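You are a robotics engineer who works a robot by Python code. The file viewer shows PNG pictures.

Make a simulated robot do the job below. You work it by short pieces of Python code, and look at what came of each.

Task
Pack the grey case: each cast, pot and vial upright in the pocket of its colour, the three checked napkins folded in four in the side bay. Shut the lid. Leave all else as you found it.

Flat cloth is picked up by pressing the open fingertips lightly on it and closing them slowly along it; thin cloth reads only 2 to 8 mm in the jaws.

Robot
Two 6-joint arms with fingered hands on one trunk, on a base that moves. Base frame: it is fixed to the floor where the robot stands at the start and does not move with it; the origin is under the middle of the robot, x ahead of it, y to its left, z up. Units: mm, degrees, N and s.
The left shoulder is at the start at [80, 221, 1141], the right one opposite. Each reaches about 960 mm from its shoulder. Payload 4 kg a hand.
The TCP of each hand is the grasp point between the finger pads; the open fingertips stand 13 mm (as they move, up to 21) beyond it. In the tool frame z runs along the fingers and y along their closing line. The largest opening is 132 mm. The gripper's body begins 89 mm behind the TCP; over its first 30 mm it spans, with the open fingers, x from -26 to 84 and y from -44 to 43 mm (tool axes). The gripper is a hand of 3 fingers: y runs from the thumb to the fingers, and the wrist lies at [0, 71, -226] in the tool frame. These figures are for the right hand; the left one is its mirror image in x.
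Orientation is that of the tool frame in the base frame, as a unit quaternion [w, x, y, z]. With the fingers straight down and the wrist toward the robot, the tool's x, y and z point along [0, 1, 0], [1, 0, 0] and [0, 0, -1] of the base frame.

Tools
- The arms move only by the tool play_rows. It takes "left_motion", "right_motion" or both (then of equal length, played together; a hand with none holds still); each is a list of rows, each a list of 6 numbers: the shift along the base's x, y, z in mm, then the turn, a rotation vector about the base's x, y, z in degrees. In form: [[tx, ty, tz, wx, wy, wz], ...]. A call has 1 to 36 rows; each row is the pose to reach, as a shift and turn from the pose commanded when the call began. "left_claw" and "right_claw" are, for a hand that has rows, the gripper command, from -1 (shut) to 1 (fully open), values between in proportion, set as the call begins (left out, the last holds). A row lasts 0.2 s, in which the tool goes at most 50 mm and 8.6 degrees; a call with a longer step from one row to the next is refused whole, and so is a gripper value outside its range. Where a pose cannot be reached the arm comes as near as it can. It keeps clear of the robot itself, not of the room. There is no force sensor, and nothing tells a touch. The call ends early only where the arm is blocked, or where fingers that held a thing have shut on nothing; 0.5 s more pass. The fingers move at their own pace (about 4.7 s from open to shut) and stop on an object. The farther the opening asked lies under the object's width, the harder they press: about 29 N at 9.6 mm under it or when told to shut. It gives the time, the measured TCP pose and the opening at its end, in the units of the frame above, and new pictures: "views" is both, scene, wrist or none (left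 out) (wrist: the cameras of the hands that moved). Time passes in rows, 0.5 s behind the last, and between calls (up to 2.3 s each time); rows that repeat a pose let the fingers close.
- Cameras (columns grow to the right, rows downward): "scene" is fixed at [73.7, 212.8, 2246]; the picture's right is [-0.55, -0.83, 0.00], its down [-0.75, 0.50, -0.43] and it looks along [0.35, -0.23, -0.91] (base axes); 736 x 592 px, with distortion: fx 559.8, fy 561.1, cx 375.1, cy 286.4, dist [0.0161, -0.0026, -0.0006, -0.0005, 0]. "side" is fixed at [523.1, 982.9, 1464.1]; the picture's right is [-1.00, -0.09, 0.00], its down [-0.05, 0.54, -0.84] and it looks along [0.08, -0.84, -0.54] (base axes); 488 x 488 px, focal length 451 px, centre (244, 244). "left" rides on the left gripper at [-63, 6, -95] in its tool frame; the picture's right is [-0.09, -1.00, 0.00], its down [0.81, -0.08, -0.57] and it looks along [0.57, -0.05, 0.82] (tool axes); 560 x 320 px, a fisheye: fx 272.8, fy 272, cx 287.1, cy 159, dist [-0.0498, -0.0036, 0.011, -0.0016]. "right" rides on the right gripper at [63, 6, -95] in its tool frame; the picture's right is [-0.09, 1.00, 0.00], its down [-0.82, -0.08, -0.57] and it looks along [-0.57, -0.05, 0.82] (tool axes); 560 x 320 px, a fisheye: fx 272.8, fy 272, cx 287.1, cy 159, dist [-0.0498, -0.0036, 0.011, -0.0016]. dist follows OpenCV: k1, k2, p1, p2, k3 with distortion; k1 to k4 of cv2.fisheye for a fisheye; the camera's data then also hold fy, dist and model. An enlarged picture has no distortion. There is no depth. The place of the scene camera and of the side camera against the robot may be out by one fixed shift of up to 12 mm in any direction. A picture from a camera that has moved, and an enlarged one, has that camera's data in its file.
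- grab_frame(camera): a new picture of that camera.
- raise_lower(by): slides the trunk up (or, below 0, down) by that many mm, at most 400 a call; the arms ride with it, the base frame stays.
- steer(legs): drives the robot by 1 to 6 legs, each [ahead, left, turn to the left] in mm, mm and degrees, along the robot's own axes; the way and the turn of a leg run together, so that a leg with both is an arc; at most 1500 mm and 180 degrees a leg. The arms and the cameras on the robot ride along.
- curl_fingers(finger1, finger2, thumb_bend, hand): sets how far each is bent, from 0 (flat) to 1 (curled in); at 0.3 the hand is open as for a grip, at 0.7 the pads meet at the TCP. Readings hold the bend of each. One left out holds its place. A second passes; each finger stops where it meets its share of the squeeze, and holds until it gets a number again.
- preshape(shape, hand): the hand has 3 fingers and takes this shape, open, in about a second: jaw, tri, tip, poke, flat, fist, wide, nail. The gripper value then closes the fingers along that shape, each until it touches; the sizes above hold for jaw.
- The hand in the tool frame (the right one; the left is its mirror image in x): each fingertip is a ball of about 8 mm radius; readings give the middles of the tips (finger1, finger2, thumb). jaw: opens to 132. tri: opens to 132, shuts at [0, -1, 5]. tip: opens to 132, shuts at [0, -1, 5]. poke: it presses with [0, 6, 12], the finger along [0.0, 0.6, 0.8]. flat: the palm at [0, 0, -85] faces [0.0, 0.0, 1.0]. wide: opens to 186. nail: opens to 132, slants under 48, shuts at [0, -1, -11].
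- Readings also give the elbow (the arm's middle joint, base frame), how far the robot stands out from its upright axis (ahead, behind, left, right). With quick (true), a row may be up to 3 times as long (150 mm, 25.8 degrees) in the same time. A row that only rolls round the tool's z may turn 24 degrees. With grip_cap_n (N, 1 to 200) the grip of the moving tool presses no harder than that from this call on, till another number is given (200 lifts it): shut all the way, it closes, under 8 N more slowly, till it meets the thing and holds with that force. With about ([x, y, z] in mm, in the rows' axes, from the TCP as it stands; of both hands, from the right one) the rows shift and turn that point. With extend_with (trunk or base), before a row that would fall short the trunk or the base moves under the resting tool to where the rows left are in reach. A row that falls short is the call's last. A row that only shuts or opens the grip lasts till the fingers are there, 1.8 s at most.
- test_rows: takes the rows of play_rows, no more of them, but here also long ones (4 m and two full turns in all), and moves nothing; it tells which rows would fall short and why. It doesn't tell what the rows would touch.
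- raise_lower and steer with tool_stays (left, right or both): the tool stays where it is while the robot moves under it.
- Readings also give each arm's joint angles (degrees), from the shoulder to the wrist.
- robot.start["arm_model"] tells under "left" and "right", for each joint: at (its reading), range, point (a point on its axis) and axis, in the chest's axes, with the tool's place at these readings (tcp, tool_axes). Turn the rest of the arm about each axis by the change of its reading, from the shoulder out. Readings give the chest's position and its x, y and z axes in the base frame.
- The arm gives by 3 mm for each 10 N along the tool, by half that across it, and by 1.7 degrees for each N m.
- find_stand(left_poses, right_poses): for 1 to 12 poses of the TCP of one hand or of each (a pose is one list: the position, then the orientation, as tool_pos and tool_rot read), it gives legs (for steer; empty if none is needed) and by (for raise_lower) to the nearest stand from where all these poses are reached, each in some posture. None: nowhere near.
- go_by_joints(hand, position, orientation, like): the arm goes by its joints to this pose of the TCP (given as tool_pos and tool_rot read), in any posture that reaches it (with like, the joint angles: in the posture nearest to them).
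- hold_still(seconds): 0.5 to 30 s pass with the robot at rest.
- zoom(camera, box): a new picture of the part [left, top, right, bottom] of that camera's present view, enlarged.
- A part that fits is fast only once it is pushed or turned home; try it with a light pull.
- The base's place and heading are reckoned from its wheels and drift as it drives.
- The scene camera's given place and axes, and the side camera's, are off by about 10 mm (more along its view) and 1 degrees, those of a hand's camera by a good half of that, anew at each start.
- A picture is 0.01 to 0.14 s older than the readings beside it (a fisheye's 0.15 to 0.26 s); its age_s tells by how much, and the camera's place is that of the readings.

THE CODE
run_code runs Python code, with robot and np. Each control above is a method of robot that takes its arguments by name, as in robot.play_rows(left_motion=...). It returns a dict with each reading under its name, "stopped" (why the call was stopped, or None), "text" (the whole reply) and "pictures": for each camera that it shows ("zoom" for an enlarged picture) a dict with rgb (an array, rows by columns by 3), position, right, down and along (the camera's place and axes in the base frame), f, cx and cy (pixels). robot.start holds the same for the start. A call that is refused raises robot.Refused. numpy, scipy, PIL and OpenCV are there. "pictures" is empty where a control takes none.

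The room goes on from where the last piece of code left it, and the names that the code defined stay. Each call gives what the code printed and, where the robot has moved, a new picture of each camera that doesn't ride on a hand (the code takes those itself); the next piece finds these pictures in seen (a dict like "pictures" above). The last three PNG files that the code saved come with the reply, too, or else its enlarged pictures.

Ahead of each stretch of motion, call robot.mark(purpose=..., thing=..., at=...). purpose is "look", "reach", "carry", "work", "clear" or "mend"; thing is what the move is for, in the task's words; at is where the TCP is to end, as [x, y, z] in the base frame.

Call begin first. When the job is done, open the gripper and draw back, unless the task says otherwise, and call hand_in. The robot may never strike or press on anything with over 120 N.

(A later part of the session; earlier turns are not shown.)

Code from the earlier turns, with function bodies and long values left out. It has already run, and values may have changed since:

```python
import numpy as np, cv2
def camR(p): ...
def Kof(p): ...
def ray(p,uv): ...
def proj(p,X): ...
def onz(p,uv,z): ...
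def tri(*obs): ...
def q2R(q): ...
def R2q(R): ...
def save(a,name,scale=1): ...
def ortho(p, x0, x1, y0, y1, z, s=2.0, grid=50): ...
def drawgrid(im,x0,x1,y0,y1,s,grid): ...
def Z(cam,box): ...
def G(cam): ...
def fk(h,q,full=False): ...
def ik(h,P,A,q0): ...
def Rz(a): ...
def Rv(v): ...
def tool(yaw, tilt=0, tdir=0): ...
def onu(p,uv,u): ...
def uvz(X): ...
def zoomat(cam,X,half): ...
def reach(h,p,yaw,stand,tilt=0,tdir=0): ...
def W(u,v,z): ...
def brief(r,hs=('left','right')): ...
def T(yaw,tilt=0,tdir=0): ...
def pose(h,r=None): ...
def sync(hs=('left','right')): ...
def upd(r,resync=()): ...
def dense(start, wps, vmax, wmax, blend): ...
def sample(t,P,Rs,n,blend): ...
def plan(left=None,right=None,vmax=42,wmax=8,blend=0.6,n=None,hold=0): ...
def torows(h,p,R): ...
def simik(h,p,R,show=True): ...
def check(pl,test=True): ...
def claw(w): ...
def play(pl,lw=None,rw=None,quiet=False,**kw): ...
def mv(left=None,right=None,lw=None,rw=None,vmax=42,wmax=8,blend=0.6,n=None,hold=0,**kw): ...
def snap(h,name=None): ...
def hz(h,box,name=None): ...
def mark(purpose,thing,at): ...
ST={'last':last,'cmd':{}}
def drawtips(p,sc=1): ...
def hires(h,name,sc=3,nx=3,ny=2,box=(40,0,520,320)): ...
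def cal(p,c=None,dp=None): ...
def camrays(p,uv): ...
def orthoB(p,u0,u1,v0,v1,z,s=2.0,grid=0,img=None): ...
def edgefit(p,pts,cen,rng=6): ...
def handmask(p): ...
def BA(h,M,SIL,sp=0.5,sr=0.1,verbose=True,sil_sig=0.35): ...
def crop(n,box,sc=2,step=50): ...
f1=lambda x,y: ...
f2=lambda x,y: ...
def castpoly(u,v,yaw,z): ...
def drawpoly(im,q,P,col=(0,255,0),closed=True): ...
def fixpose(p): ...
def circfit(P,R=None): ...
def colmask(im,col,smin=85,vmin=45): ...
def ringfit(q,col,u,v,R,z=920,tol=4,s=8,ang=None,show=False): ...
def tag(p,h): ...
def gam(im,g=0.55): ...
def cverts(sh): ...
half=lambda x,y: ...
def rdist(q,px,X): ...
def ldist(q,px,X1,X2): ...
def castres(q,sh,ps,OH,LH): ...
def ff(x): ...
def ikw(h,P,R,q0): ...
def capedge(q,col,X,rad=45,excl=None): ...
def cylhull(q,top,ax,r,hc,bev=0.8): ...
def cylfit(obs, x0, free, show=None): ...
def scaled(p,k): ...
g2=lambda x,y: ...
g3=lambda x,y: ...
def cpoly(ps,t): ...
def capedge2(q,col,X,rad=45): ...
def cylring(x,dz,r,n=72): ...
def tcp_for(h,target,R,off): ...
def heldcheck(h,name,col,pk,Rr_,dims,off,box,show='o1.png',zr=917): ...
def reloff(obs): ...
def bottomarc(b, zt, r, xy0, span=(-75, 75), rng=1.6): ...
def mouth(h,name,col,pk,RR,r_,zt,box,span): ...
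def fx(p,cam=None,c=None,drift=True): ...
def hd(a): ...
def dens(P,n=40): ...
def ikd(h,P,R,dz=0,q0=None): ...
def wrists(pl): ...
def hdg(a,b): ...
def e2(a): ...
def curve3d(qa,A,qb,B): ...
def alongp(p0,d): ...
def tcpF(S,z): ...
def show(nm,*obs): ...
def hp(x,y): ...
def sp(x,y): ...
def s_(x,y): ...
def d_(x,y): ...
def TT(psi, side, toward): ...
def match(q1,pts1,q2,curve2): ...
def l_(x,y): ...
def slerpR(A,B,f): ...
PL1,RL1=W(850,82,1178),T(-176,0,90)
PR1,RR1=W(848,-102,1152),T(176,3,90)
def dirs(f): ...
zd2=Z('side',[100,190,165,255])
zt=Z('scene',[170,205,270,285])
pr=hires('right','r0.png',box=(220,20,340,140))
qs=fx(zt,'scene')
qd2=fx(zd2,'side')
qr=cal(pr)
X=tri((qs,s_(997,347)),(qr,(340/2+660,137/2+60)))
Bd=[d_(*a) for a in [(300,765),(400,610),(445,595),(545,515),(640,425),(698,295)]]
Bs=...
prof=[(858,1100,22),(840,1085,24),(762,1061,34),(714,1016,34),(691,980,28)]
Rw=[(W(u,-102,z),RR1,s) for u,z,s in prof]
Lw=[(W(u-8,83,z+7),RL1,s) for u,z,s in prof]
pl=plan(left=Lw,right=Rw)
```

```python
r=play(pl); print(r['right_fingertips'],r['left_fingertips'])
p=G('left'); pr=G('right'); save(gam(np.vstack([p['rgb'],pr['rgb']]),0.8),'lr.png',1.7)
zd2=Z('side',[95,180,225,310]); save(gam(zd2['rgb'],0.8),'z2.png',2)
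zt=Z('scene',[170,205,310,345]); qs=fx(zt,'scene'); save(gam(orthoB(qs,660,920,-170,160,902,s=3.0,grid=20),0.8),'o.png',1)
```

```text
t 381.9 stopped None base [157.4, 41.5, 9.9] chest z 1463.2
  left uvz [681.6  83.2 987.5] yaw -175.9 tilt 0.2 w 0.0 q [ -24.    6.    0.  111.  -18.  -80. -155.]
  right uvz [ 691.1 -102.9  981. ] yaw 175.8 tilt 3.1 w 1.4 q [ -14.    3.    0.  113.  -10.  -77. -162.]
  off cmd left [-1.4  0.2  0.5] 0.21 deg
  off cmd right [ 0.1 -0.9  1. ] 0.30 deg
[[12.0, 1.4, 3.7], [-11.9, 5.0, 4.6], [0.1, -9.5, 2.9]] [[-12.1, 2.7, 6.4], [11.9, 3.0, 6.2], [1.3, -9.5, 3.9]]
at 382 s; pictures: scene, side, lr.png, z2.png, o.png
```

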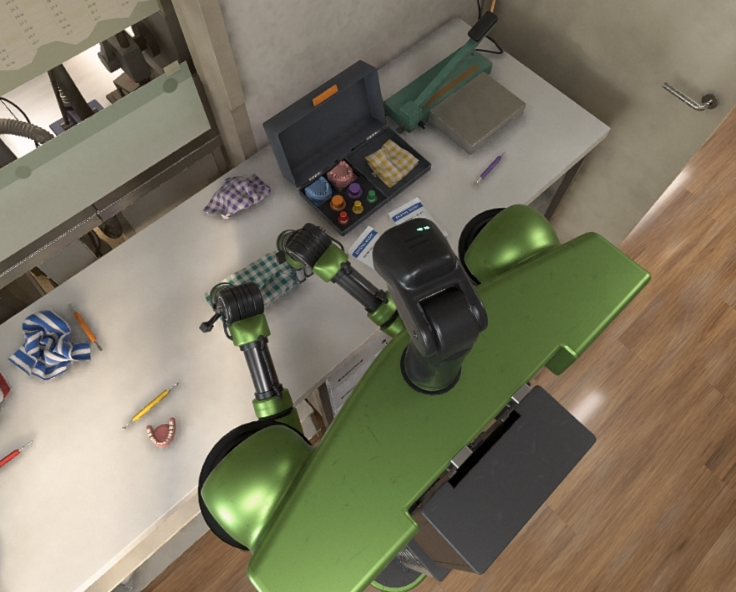

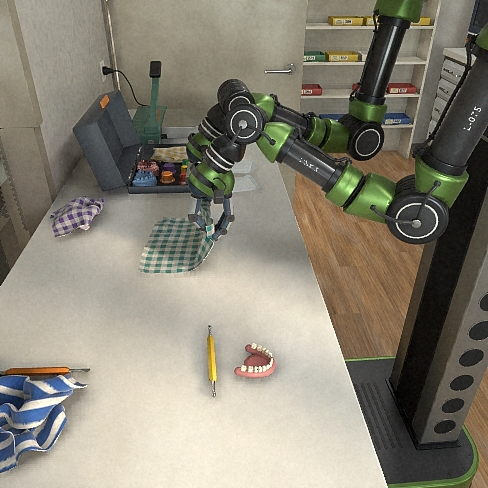

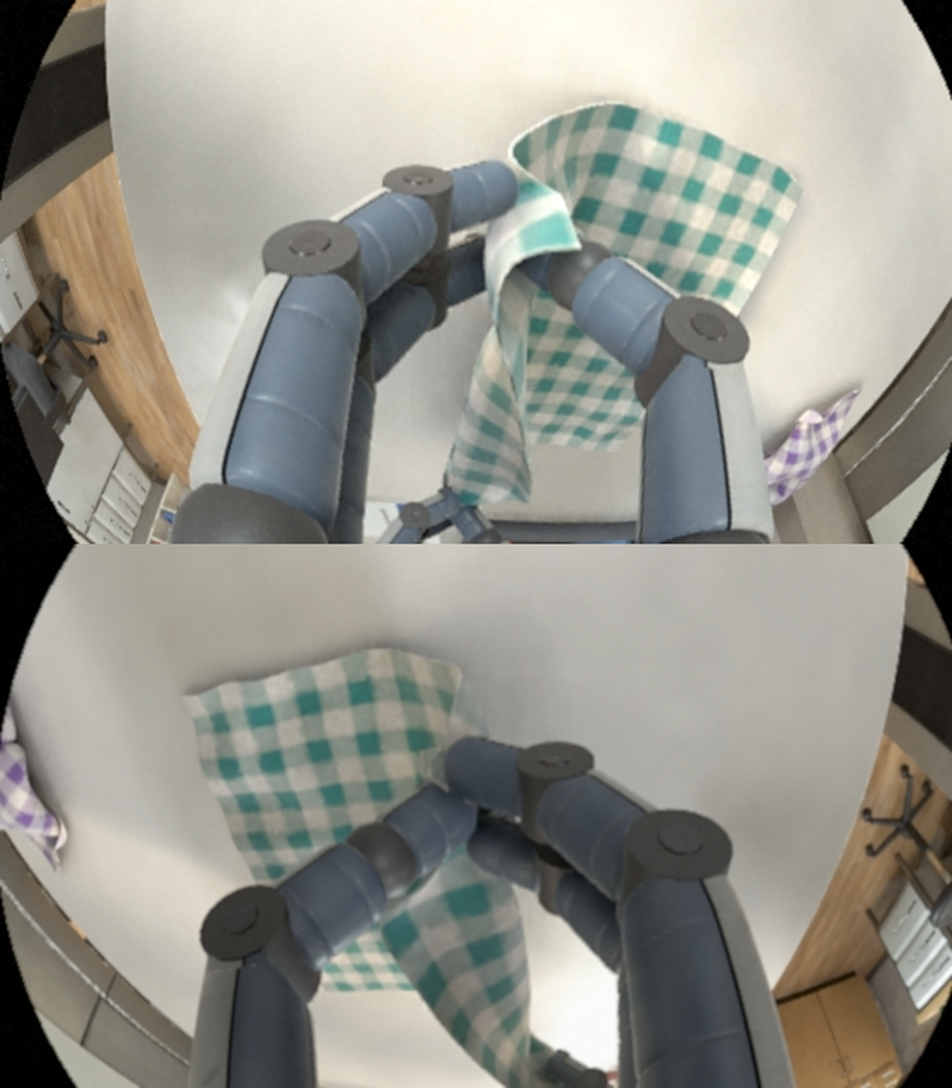

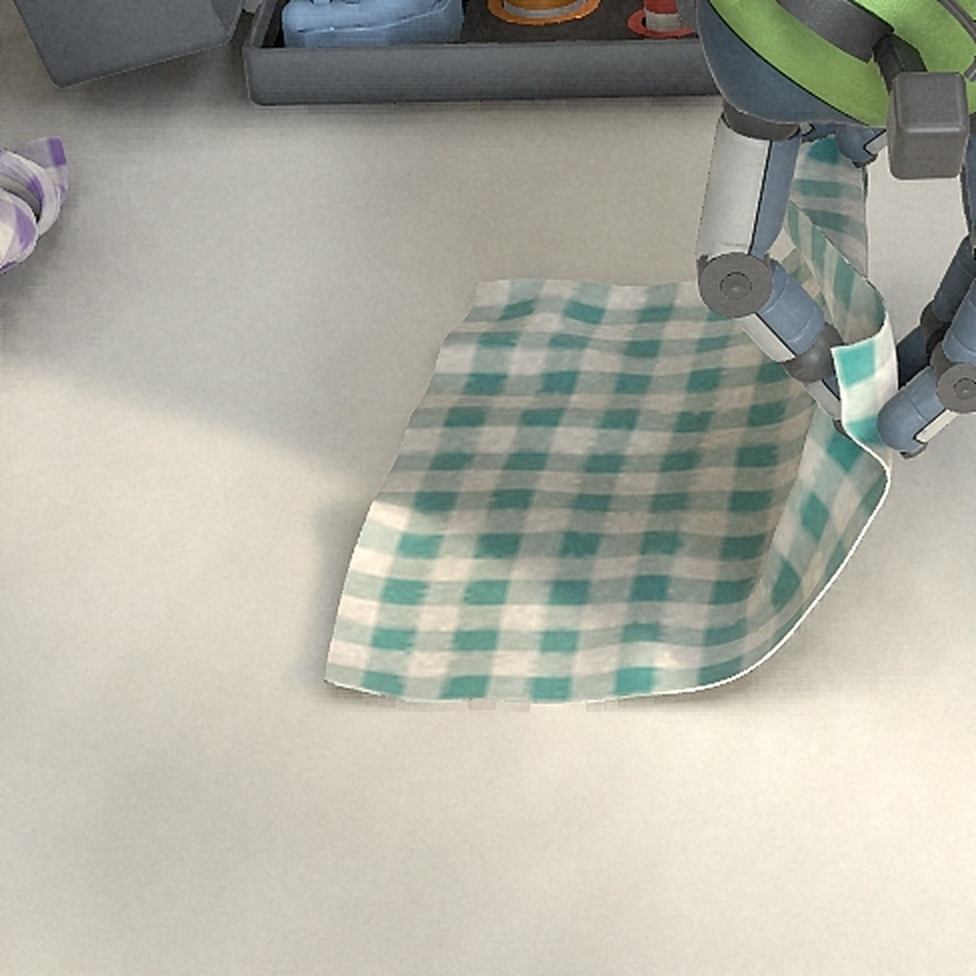

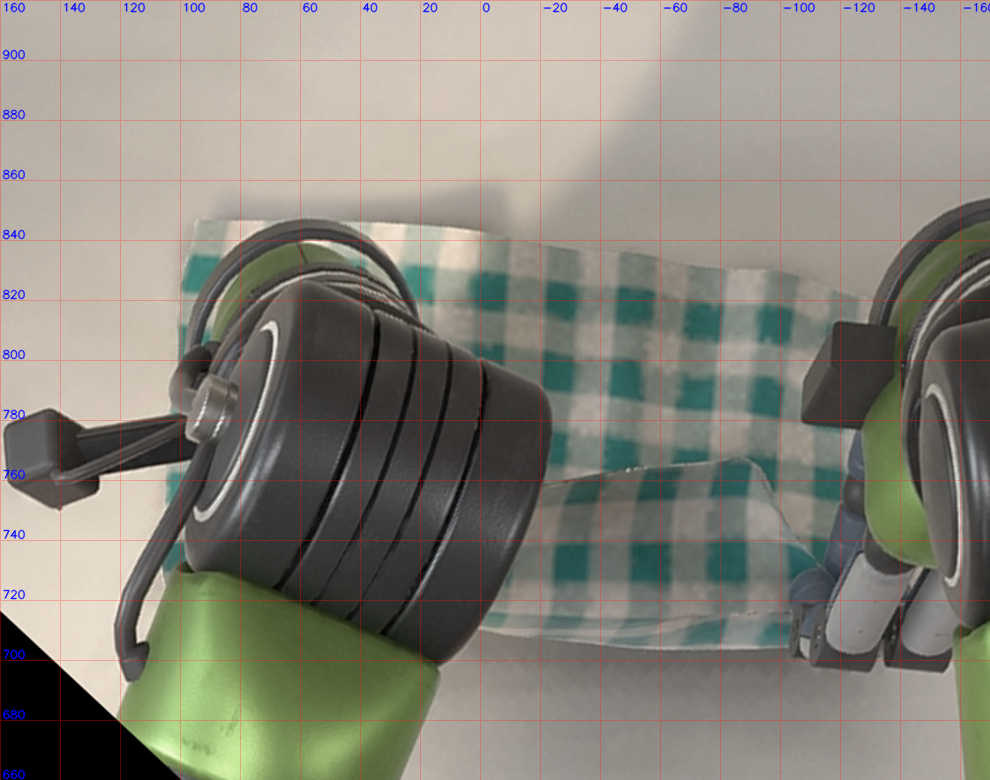

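```python
qd2=fx(zd2,'side')
pr=hires('right','r0.png',box=(90,40,300,200)); qr=cal(pr); save(gam(pr['rgb'][120:600,270:900],0.9),'r1.png',1.6)
pl_=hires('left','l0.png',box=(280,40,500,200)); qlc=cal(pl_); save(gam(pl_['rgb'][120:600,840:1500],0.9),'l1.png',1.6)
print('side C',uvz(onz(qd2,d_(325,682),905)),'Wc',uvz(onz(qd2,d_(479,282),903)), uvz(onz(qd2,d_(560,703),902)), uvz(onz(qd2,d_(690,283),902)))
print('right Wc',uvz(onz(qr,(186/1.7*3,(695-544)/1.7*3),903)), uvz(onz(qr,(385/1.7*3,(648-544)/1.7*3),903)))
print('left C',uvz(onz(qlc,(801/1.7*3,187/1.7*3),905)))
print(uvz(tri((qd2,d_(325,682)),(qlc,(801/1.7*3,187/1.7*3)))[0]), uvz(tri((qd2,d_(479,282)),(qr,(186/1.7*3,(695-544)/1.7*3)))[0]))
```

```text
side C [844.5  97.  905. ] Wc [ 820.2 -140.4  903. ] [777.6 108.4 902. ] [ 747.7 -135.6  902. ]
right Wc [ 818.4 -135.8  903. ] [ 721.4 -128.5  903. ]
left C [842.9  99.1 905. ]
[843.7  98.7 905.3] [ 818.7 -136.2  904.4]
at 382 s; pictures: r1.png, l1.png
```

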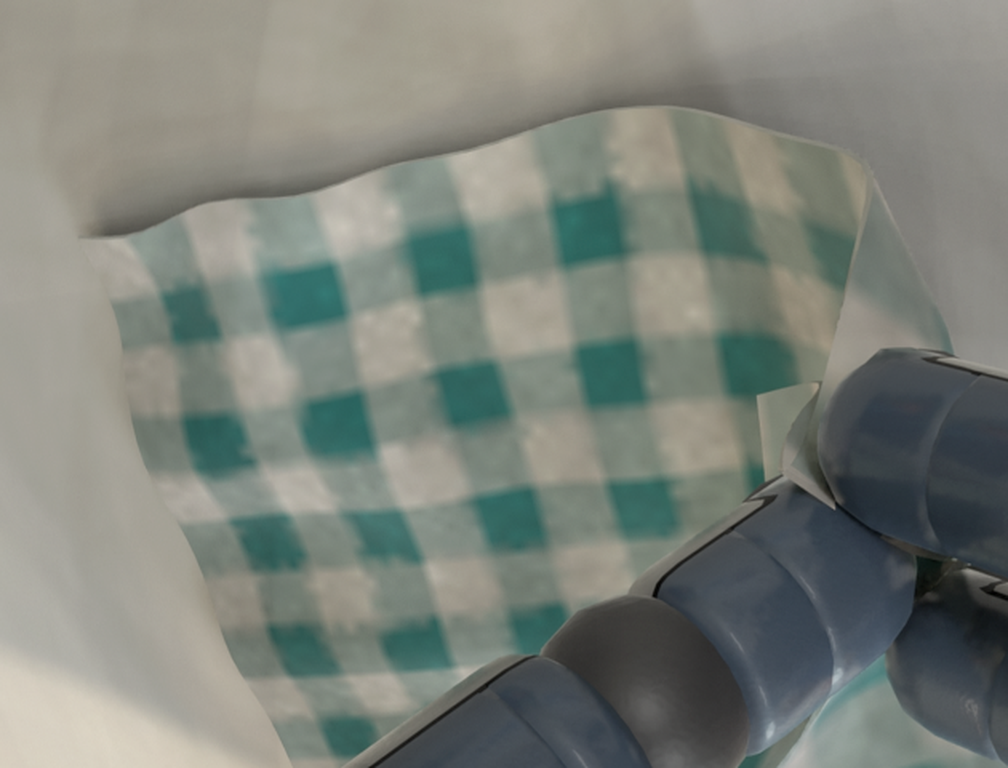

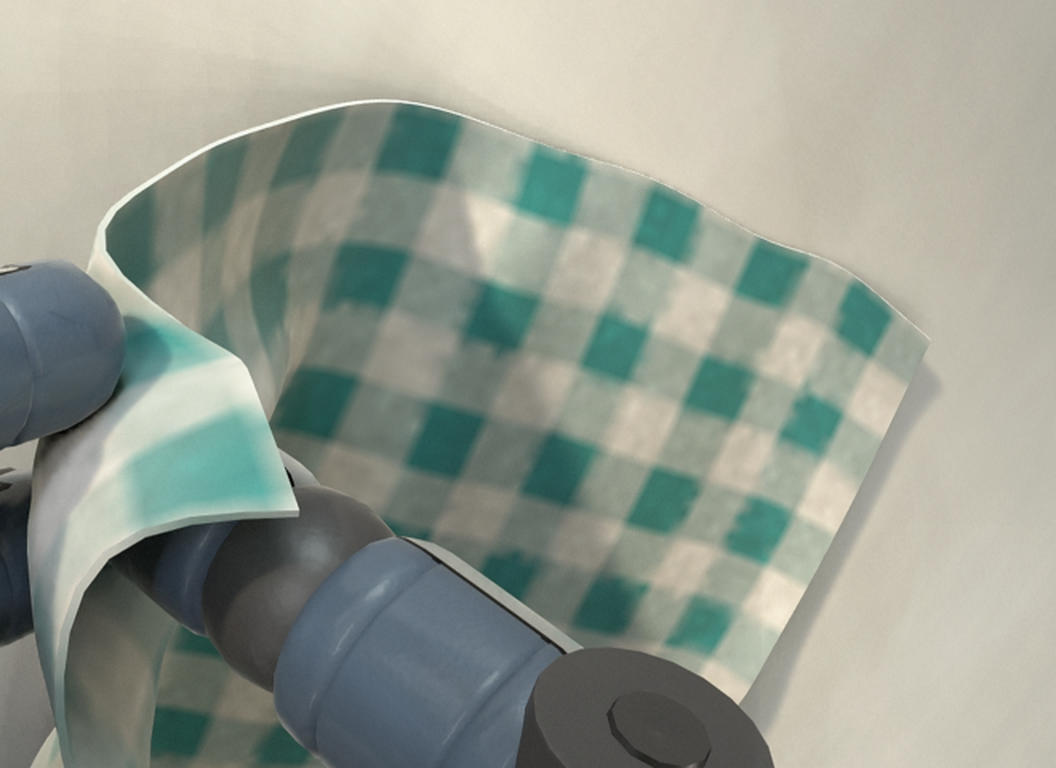

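```python
RLf=T(-183,14,174); RRf=T(173,6,174)
Lw=[(W(730,81,992),slerpR(RL1,RLf,0.35),24),(W(775,78,970),slerpR(RL1,RLf,0.75),22),(W(804,76,936),RLf,16)]
Rw=[(W(718,-104,980),slerpR(RR1,RRf,0.35),16),(W(748,-106,962),slerpR(RR1,RRf,0.75),16),(W(767,-108,934),RRf,12)]
pl=plan(left=Lw,right=Rw); check(pl); print(wrists(pl)); print(np.round(np.linalg.norm(pl['left'][0]-pl['right'][0],axis=1)))
```

```text
left rows 8 maxerr 0 at 7 min [ -23.   10.    0.   67.  -15.  -82. -166.] max [ -17.   31.    0.  106.   -7.  -73. -158.] end [ -17.   31.    0.   67.   -7.  -73. -166.]
right rows 8 maxerr 0 at 0 min [ -13.    6.    0.   88.  -11.  -78. -162.] max [ -12.   16.    0.  110.  -10.  -73. -161.] end [ -12.   16.    0.   88.  -11.  -73. -161.]
every row is in reach
left fingertips at the last pose, as now bent (base frame): [[774.0, 217.0, 932.0], [777.0, 193.0, 931.0], [788.0, 206.0, 931.0]]
right fingertips at the last pose, as now bent (base frame): [[774.0, 5.0, 930.0], [770.0, 29.0, 931.0], [783.0, 18.0, 931.0]]
[186. 185. 185. 185. 186. 187. 188. 189.]
[185. 186. 186. 186. 186. 187. 187. 188.]
at 382 s; pictures: scene, side
```

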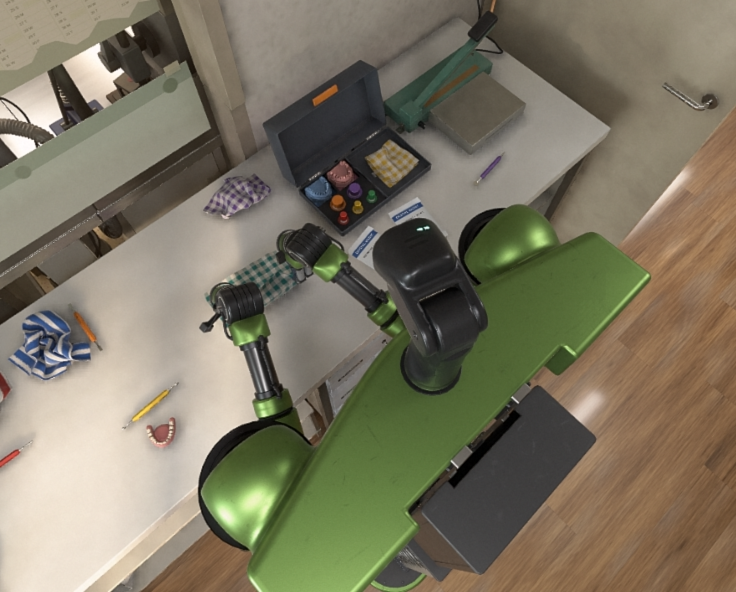

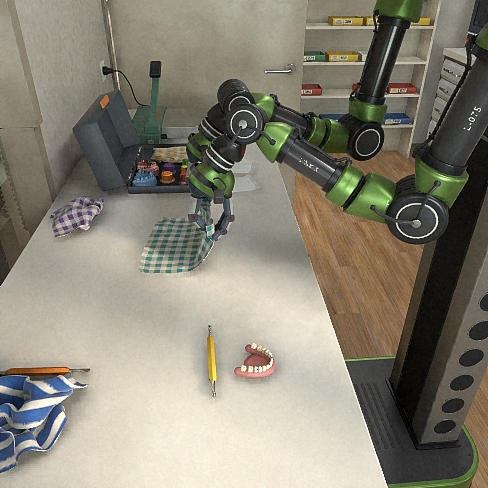

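```python
mark('work','teal checked napkin',Rw[-1][0])
r=play(pl)
p=G('left'); pr=G('right'); save(gam(np.vstack([p['rgb'],pr['rgb']]),0.8),'lr.png',1.9)
zd2=Z('side',[115,190,215,290]); save(gam(zd2['rgb'],0.8),'z2.png',2)
zt=Z('scene',[170,205,310,345]); qs=fx(zt,'scene'); save(gam(orthoB(qs,660,920,-170,160,905,s=3.0,grid=20),0.8),'o.png',1)
```

```text
t 384.1 stopped None base [157.4, 41.5, 9.9] chest z 1463.2
  left uvz [802.2  76.2 937.4] yaw 177.4 tilt 14.1 w 0.0 q [ -18.   30.    0.   69.   -7.  -74. -166.]
  right uvz [ 766.7 -108.7  934.8] yaw 172.8 tilt 5.8 w 1.4 q [ -11.   16.    0.   90.  -11.  -73. -160.]
  off cmd left [-1.8  0.2  1.4] 0.30 deg
  off cmd right [-0.3 -0.7  0.8] 0.48 deg
at 384 s; pictures: scene, side, lr.png, z2.png, o.png
```

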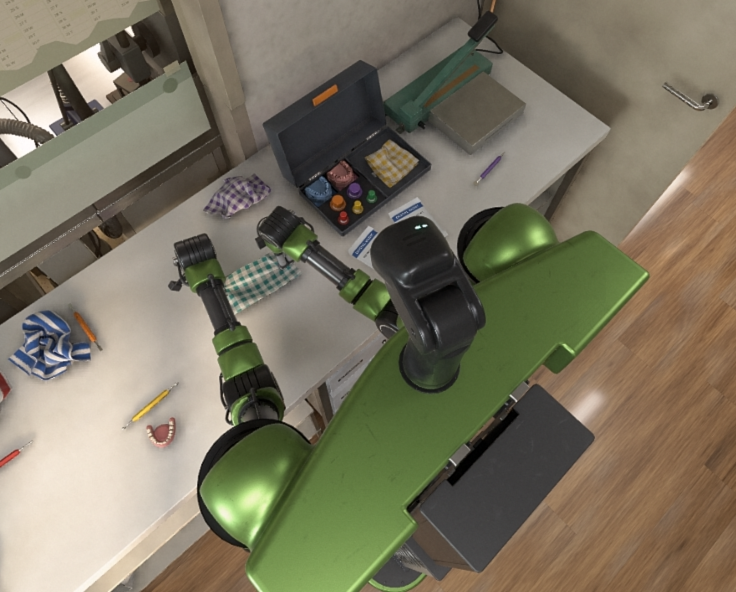

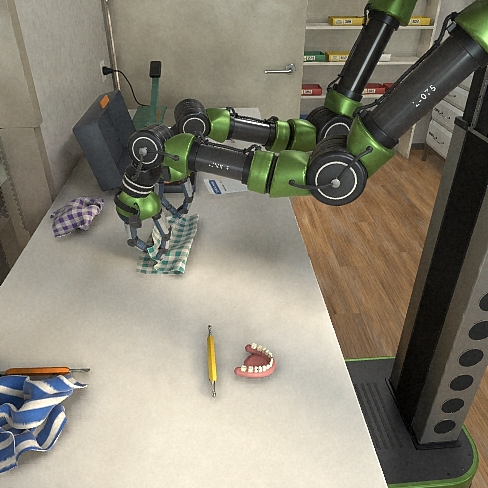

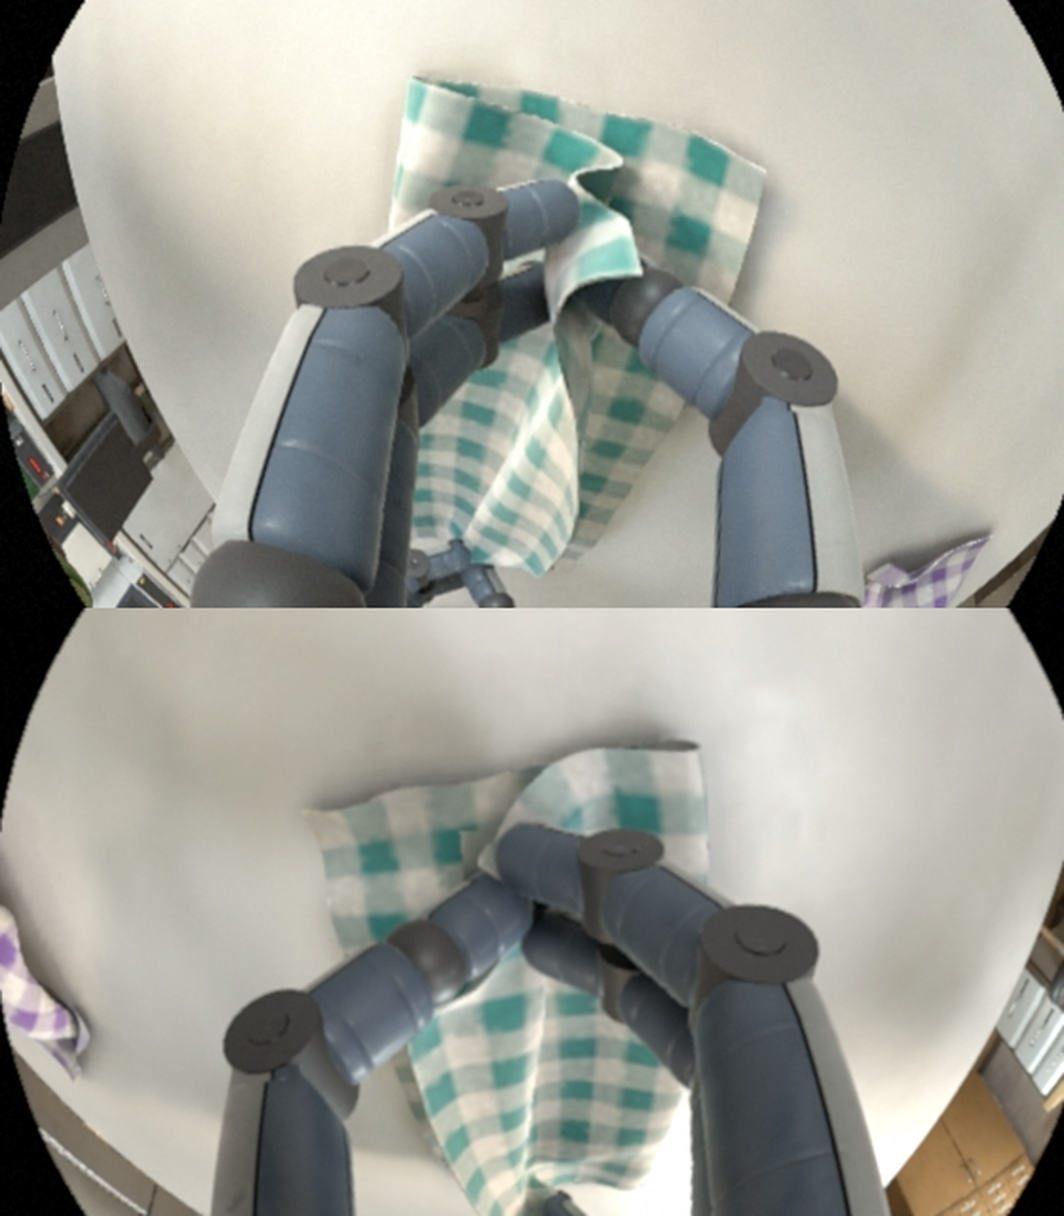

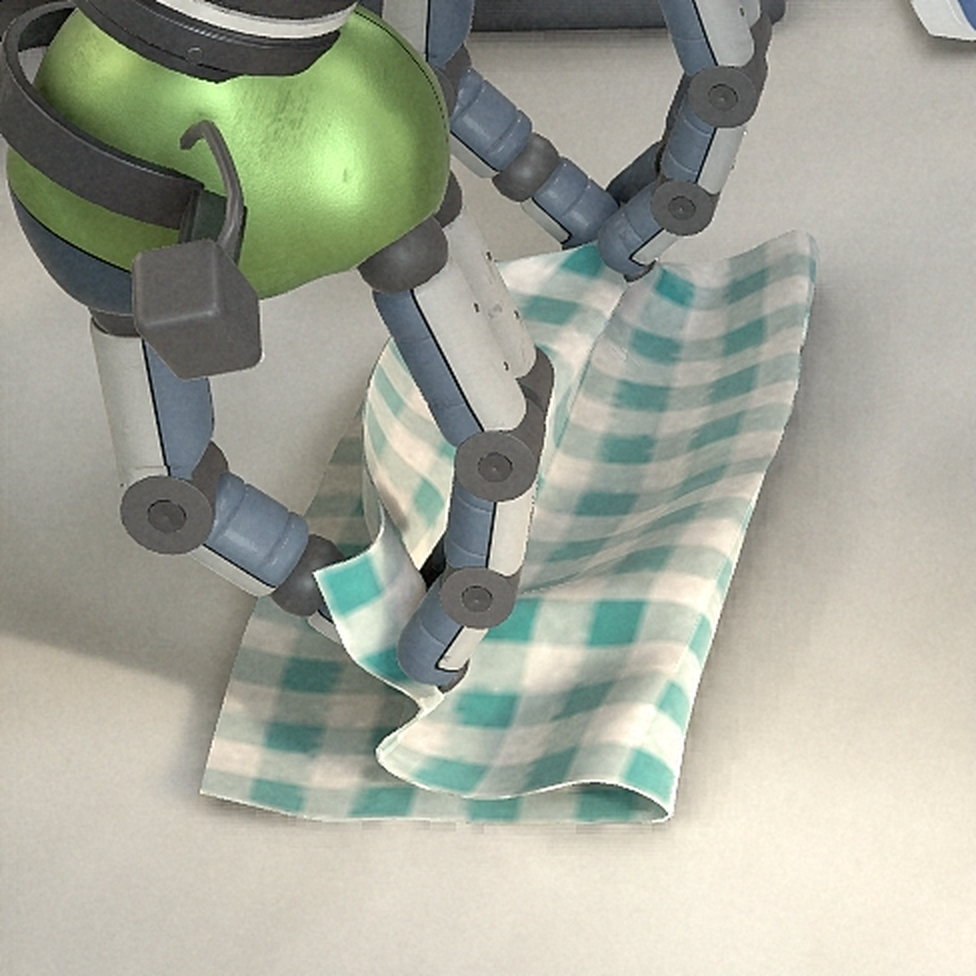

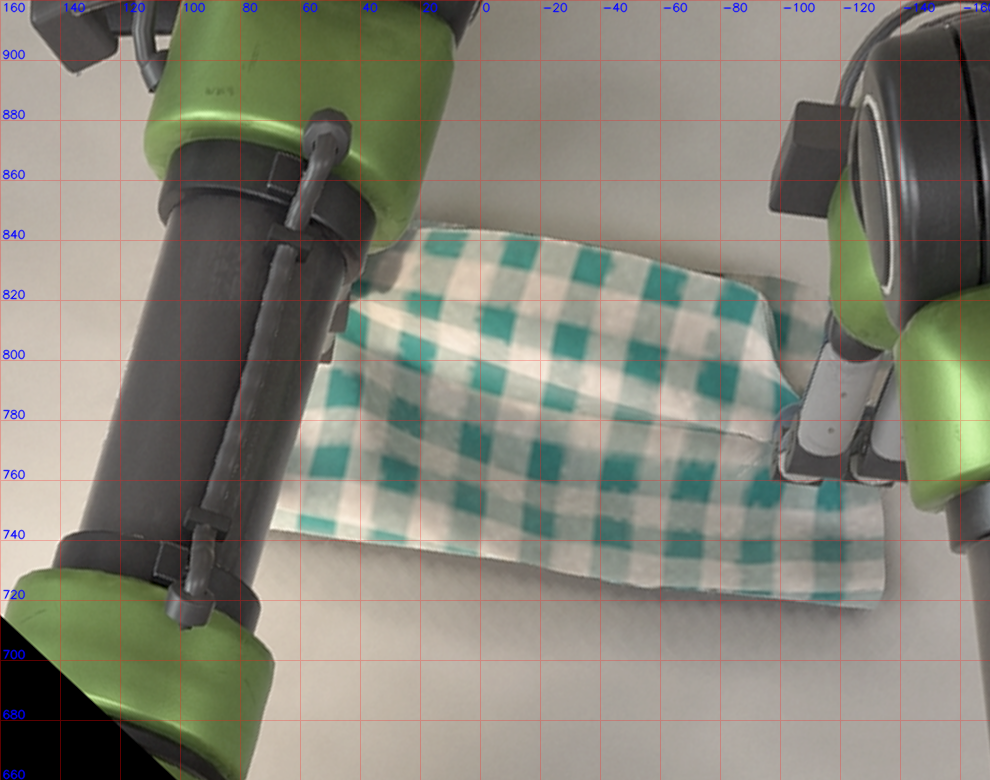

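```python
r=mv(left=[(W(796,77,920.5),RLf,8)],right=[(W(757,-107,919),RRf,8)])
mark('clear','teal checked napkin',W(790,-110,922))
r=mv(left=[(W(802,76.5,922),RLf)],right=[(W(763,-107.6,920.5),RRf)],lw=20,rw=20,n=3,hold=1)
p=G('left'); pr=G('right'); save(gam(np.vstack([p['rgb'],pr['rgb']]),0.8),'lr.png',1.9)
zd2=Z('side',[115,190,215,290]); save(gam(zd2['rgb'],0.8),'z2.png',2)
```

```text
t 385.5 stopped None base [157.4, 41.5, 9.9] chest z 1463.2
  left uvz [794.8  76.3 921.4] yaw 177.4 tilt 14.0 w 0.0 q [ -18.   29.    0.   68.   -7.  -72. -165.]
  right uvz [ 756.9 -107.9  919.9] yaw 172.8 tilt 6.0 w 1.6 q [ -12.   14.    0.   89.  -12.  -72. -160.]
  off cmd left [-1.2 -0.7  0.9] 0.27 deg
  off cmd right [-0.1 -0.9  0.9] 0.25 deg
t 386.6 stopped None base [157.4, 41.5, 9.9] chest z 1463.2
  left uvz [801.   76.5 922.4] yaw 177.4 tilt 14.0 w 20.2 q [ -18.   30.    0.   67.   -7.  -72. -165.]
  right uvz [ 762.9 -108.4  920.7] yaw 172.8 tilt 6.1 w 20.6 q [ -12.   15.    0.   88.  -12.  -71. -160.]
  off cmd left [-1.  -0.   0.4] 0.27 deg
  off cmd right [-0.1 -0.8  0.2] 0.25 deg
at 387 s; pictures: scene, side, lr.png, z2.png
```

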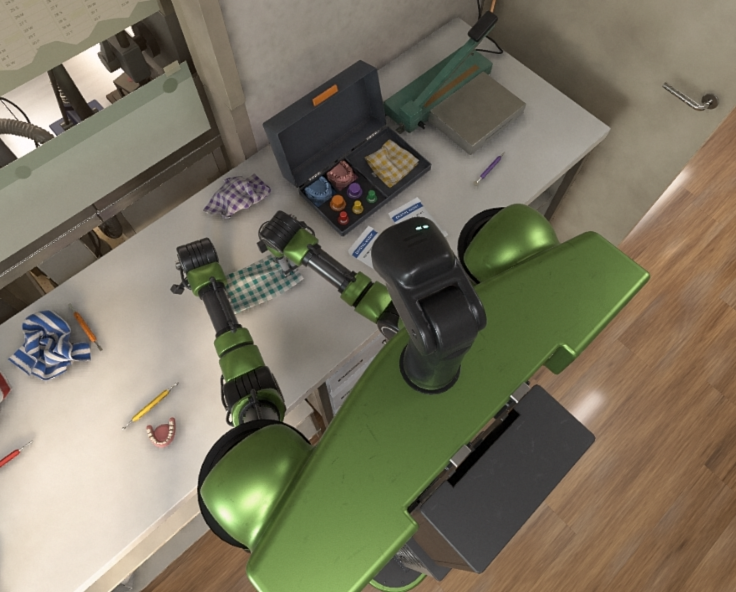

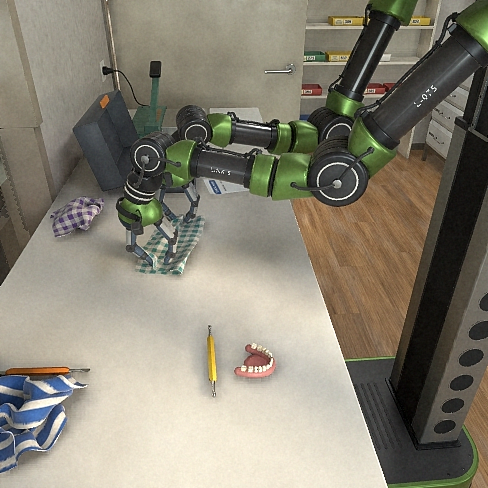

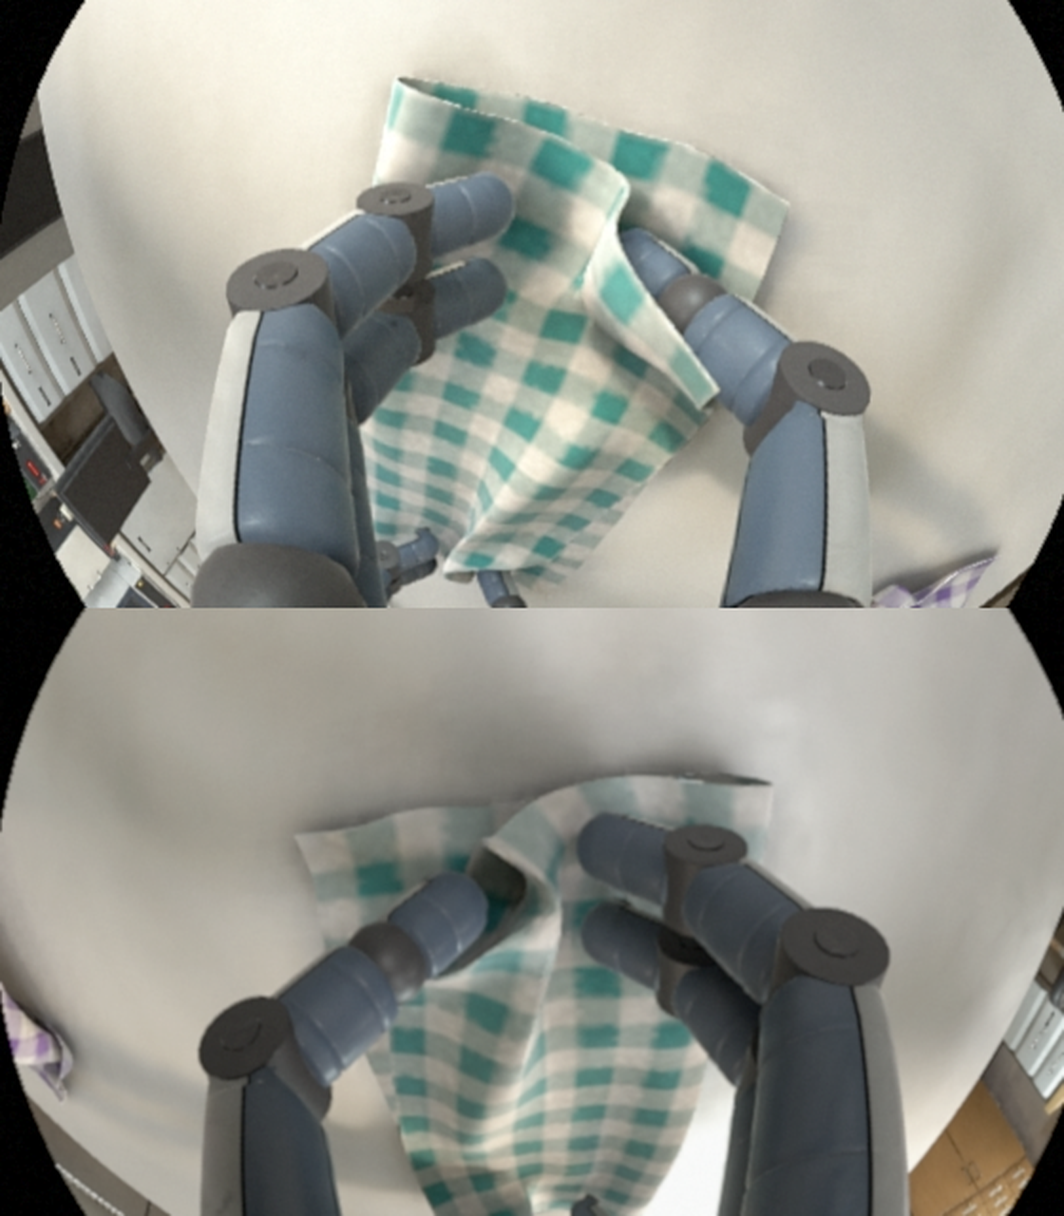

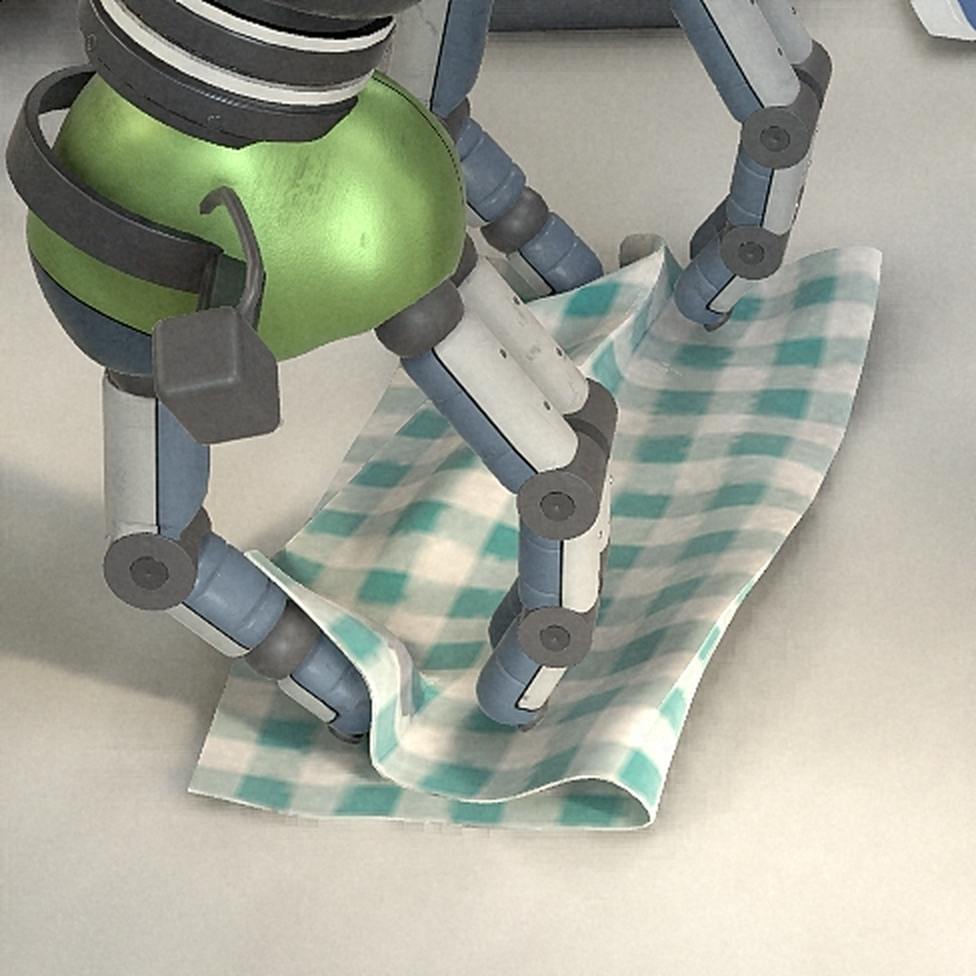

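```python
pr=hires('right','r0.png',box=(140,70,420,270)); qr=cal(pr); save(gam(pr['rgb'][210:810,420:1260],0.7),'r1.png',1.35)
pl_=hires('left','l0.png',box=(180,250,320,320)); save(gam(pl_['rgb'][750:960,540:960],0.8),'l1.png',2.5)
zd2=Z('side',[160,205,200,235]); save(gam(zd2['rgb'],0.8),'z2.png',1.6)
```

```text
at 387 s; pictures: r1.png, l1.png, z2.png
```

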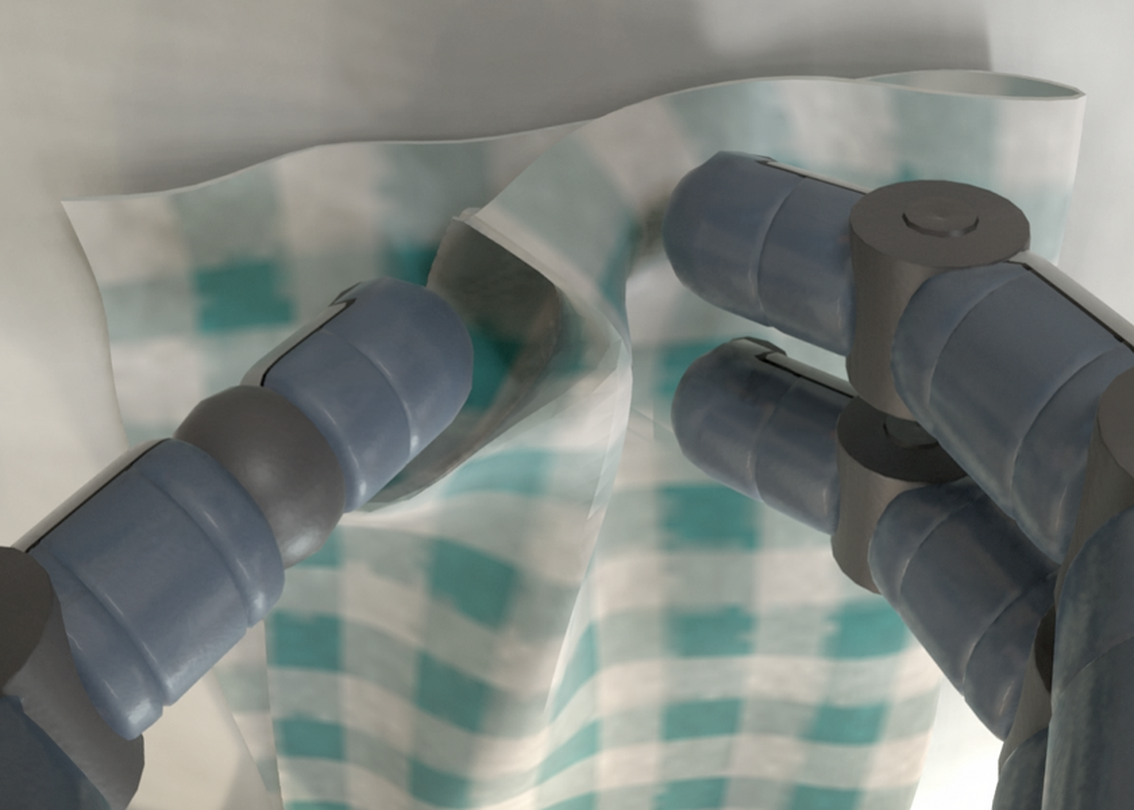

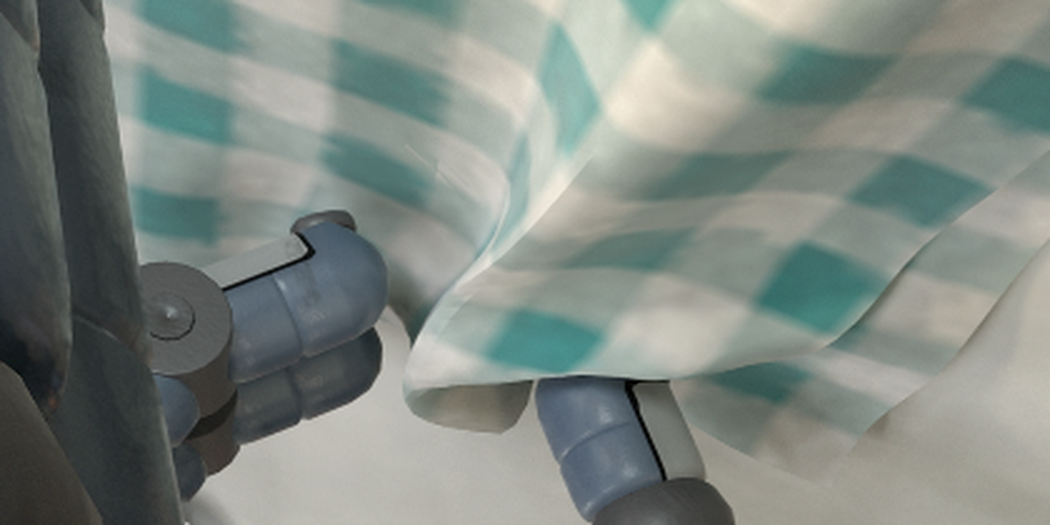

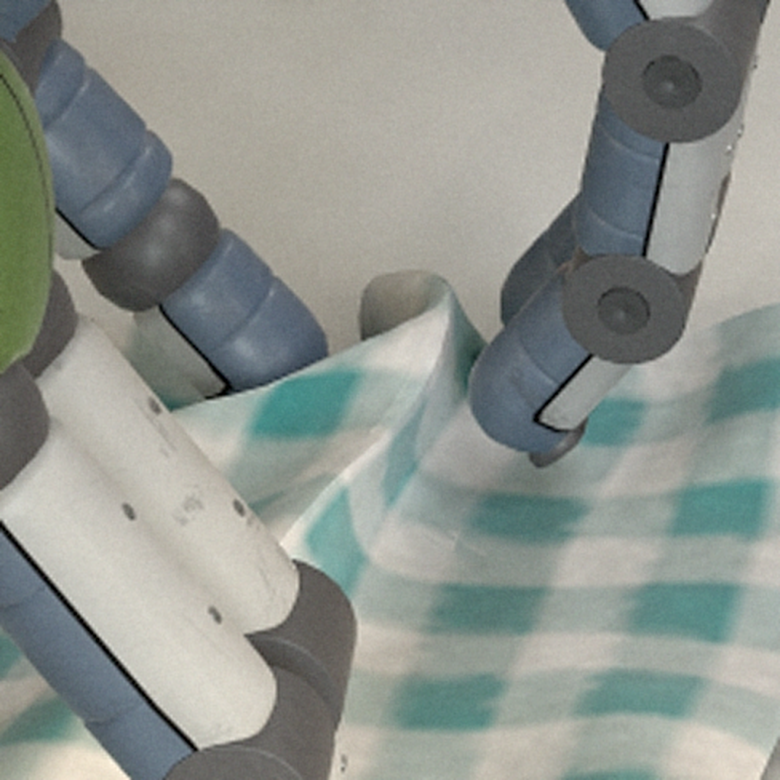

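```python
qd2=fx(zd2,'side'); print(zd2['rgb'].shape)
def r_(x,y): return (x/1.35+420,y/1.35+210)
def d2(x,y): return (x/1.6,y/1.6)
E1r=[r_(*a) for a in [(590,120),(530,160),(480,205),(465,210),(445,235),(430,285)]]
E1d=[d2(*a) for a in [(480,340),(455,290),(435,275),(400,272),(370,283),(360,310),(362,340)]]
_=match(qr,E1r,qd2,E1d)
print('crest')
Cr=[r_(*a) for a in [(620,370),(540,420),(440,490),(345,512)]]
Cd=[d2(*a) for a in [(445,305),(400,325),(330,360),(240,390),(175,410)]]
_=match(qr,Cr,qd2,Cd)
for z in (903,908,913): print(z,'tip',uvz(onz(qr,r_(430,285),z)),'dark',uvz(onz(qr,r_(490,355),z)))
print('Wc',uvz(onz(qr,r_(62,202),903)),'fold',uvz(onz(qr,r_(1084,95),912)))
P,R=pose('right')
for t in ST['last']['right_fingertips']: print(uvz(P+R@np.array(t)))
```

```text
(488, 488, 3)
[ 754.2 -129.5  909.3] [0. 0.]
[ 760.7 -130.   916.5] [0. 0.]
[ 766.5 -127.   917. ] [0. 0.]
[ 768.3 -125.5  913.9] [0.2 0.2]
[ 769.5 -124.   914.9] [1.5 1.5]
[ 770.7 -120.3  917.2] [3. 3.]
crest
[ 757.6 -108.1  922.7] [0. 0.]
[ 767.2 -103.   920.7] [0. 0.]
[780.5 -96.  919.4] [0. 0.]
[791.3 -94.8 917.5] [1.3 1.3]
903 tip [ 776.6 -112.3  903. ] dark [ 772.7 -101.   903. ]
908 tip [ 775.6 -115.   908. ] dark [ 771.9 -104.2  908. ]
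913 tip [ 774.6 -117.8  913. ] dark [ 771.1 -107.4  913. ]
Wc [ 814.2 -136.1  903. ] fold [ 700.3 -120.8  912. ]
[ 741.6 -118.1  918.1]
[746.1 -94.3 918.1]
[ 780.9 -111.3  914.6]
at 387 s; pictures: none, as the robot has not moved
```

```python
print(ST['last']['right_bend'])
RRs=T(173,2,174)
Lw=[(W(842,72,923),RLf,13),(W(850,85,975),T(-175,8,174),26)]
Rw=[(W(758,-107,921),RRs,3),(W(758,-107,916),RRs,2)]
mark('work','teal checked napkin',Rw[-1][0])
pl=plan(left=Lw,right=Rw,blend=0.3); check(pl)
r=play(pl); print(r['right_fingertips'],r['right_bend'])
pr=hires('right','r0.png',box=(140,70,420,270)); qr=cal(pr); save(gam(pr['rgb'][210:810,420:1260],0.7),'r1.png',1.35)
zd2=Z('side',[115,190,215,290]); save(gam(zd2['rgb'],0.8),'z2.png',2)
```

```text
[0.64, 0.64, 0.64]
left rows 6 maxerr 0 at 3 min [ -17.   33.    0.   54.  -13.  -72. -166.] max [ -17.   38.    0.   66.   -7.  -66. -159.] end [ -17.   35.    0.   66.  -13.  -72. -159.]
right rows 6 maxerr 0 at 1 min [ -13.   12.    0.   89.  -13.  -70. -160.] max [ -12.   14.    0.   91.  -12.  -67. -159.] end [ -13.   12.    0.   91.  -13.  -67. -159.]
every row is in reach
left fingertips at the last pose, as now bent (base frame): [[803.0, 229.0, 973.0], [809.0, 206.0, 973.0], [842.0, 227.0, 969.0]]
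right fingertips at the last pose, as now bent (base frame): [[747.0, 4.0, 912.0], [747.0, 28.0, 912.0], [784.0, 18.0, 912.0]]
t 388.5 stopped None base [157.4, 41.5, 9.9] chest z 1463.2
  left uvz [848.7  84.7 975.8] yaw -174.9 tilt 8.2 w 20.2 q [ -17.   35.    0.   67.  -13.  -72. -159.]
  right uvz [ 758.  -108.   916.4] yaw 172.8 tilt 2.0 w 20.5 q [ -12.   12.    0.   91.  -14.  -67. -158.]
  off cmd left [-1.3 -0.3  0.8] 0.21 deg
  off cmd right [ 0.  -1.   0.4] 0.26 deg
[[12.3, 19.5, 4.7], [-11.9, 18.1, 4.5], [0.6, -18.7, 4.1]] [0.64, 0.64, 0.64]
at 389 s; pictures: scene, side, r1.png, z2.png
```

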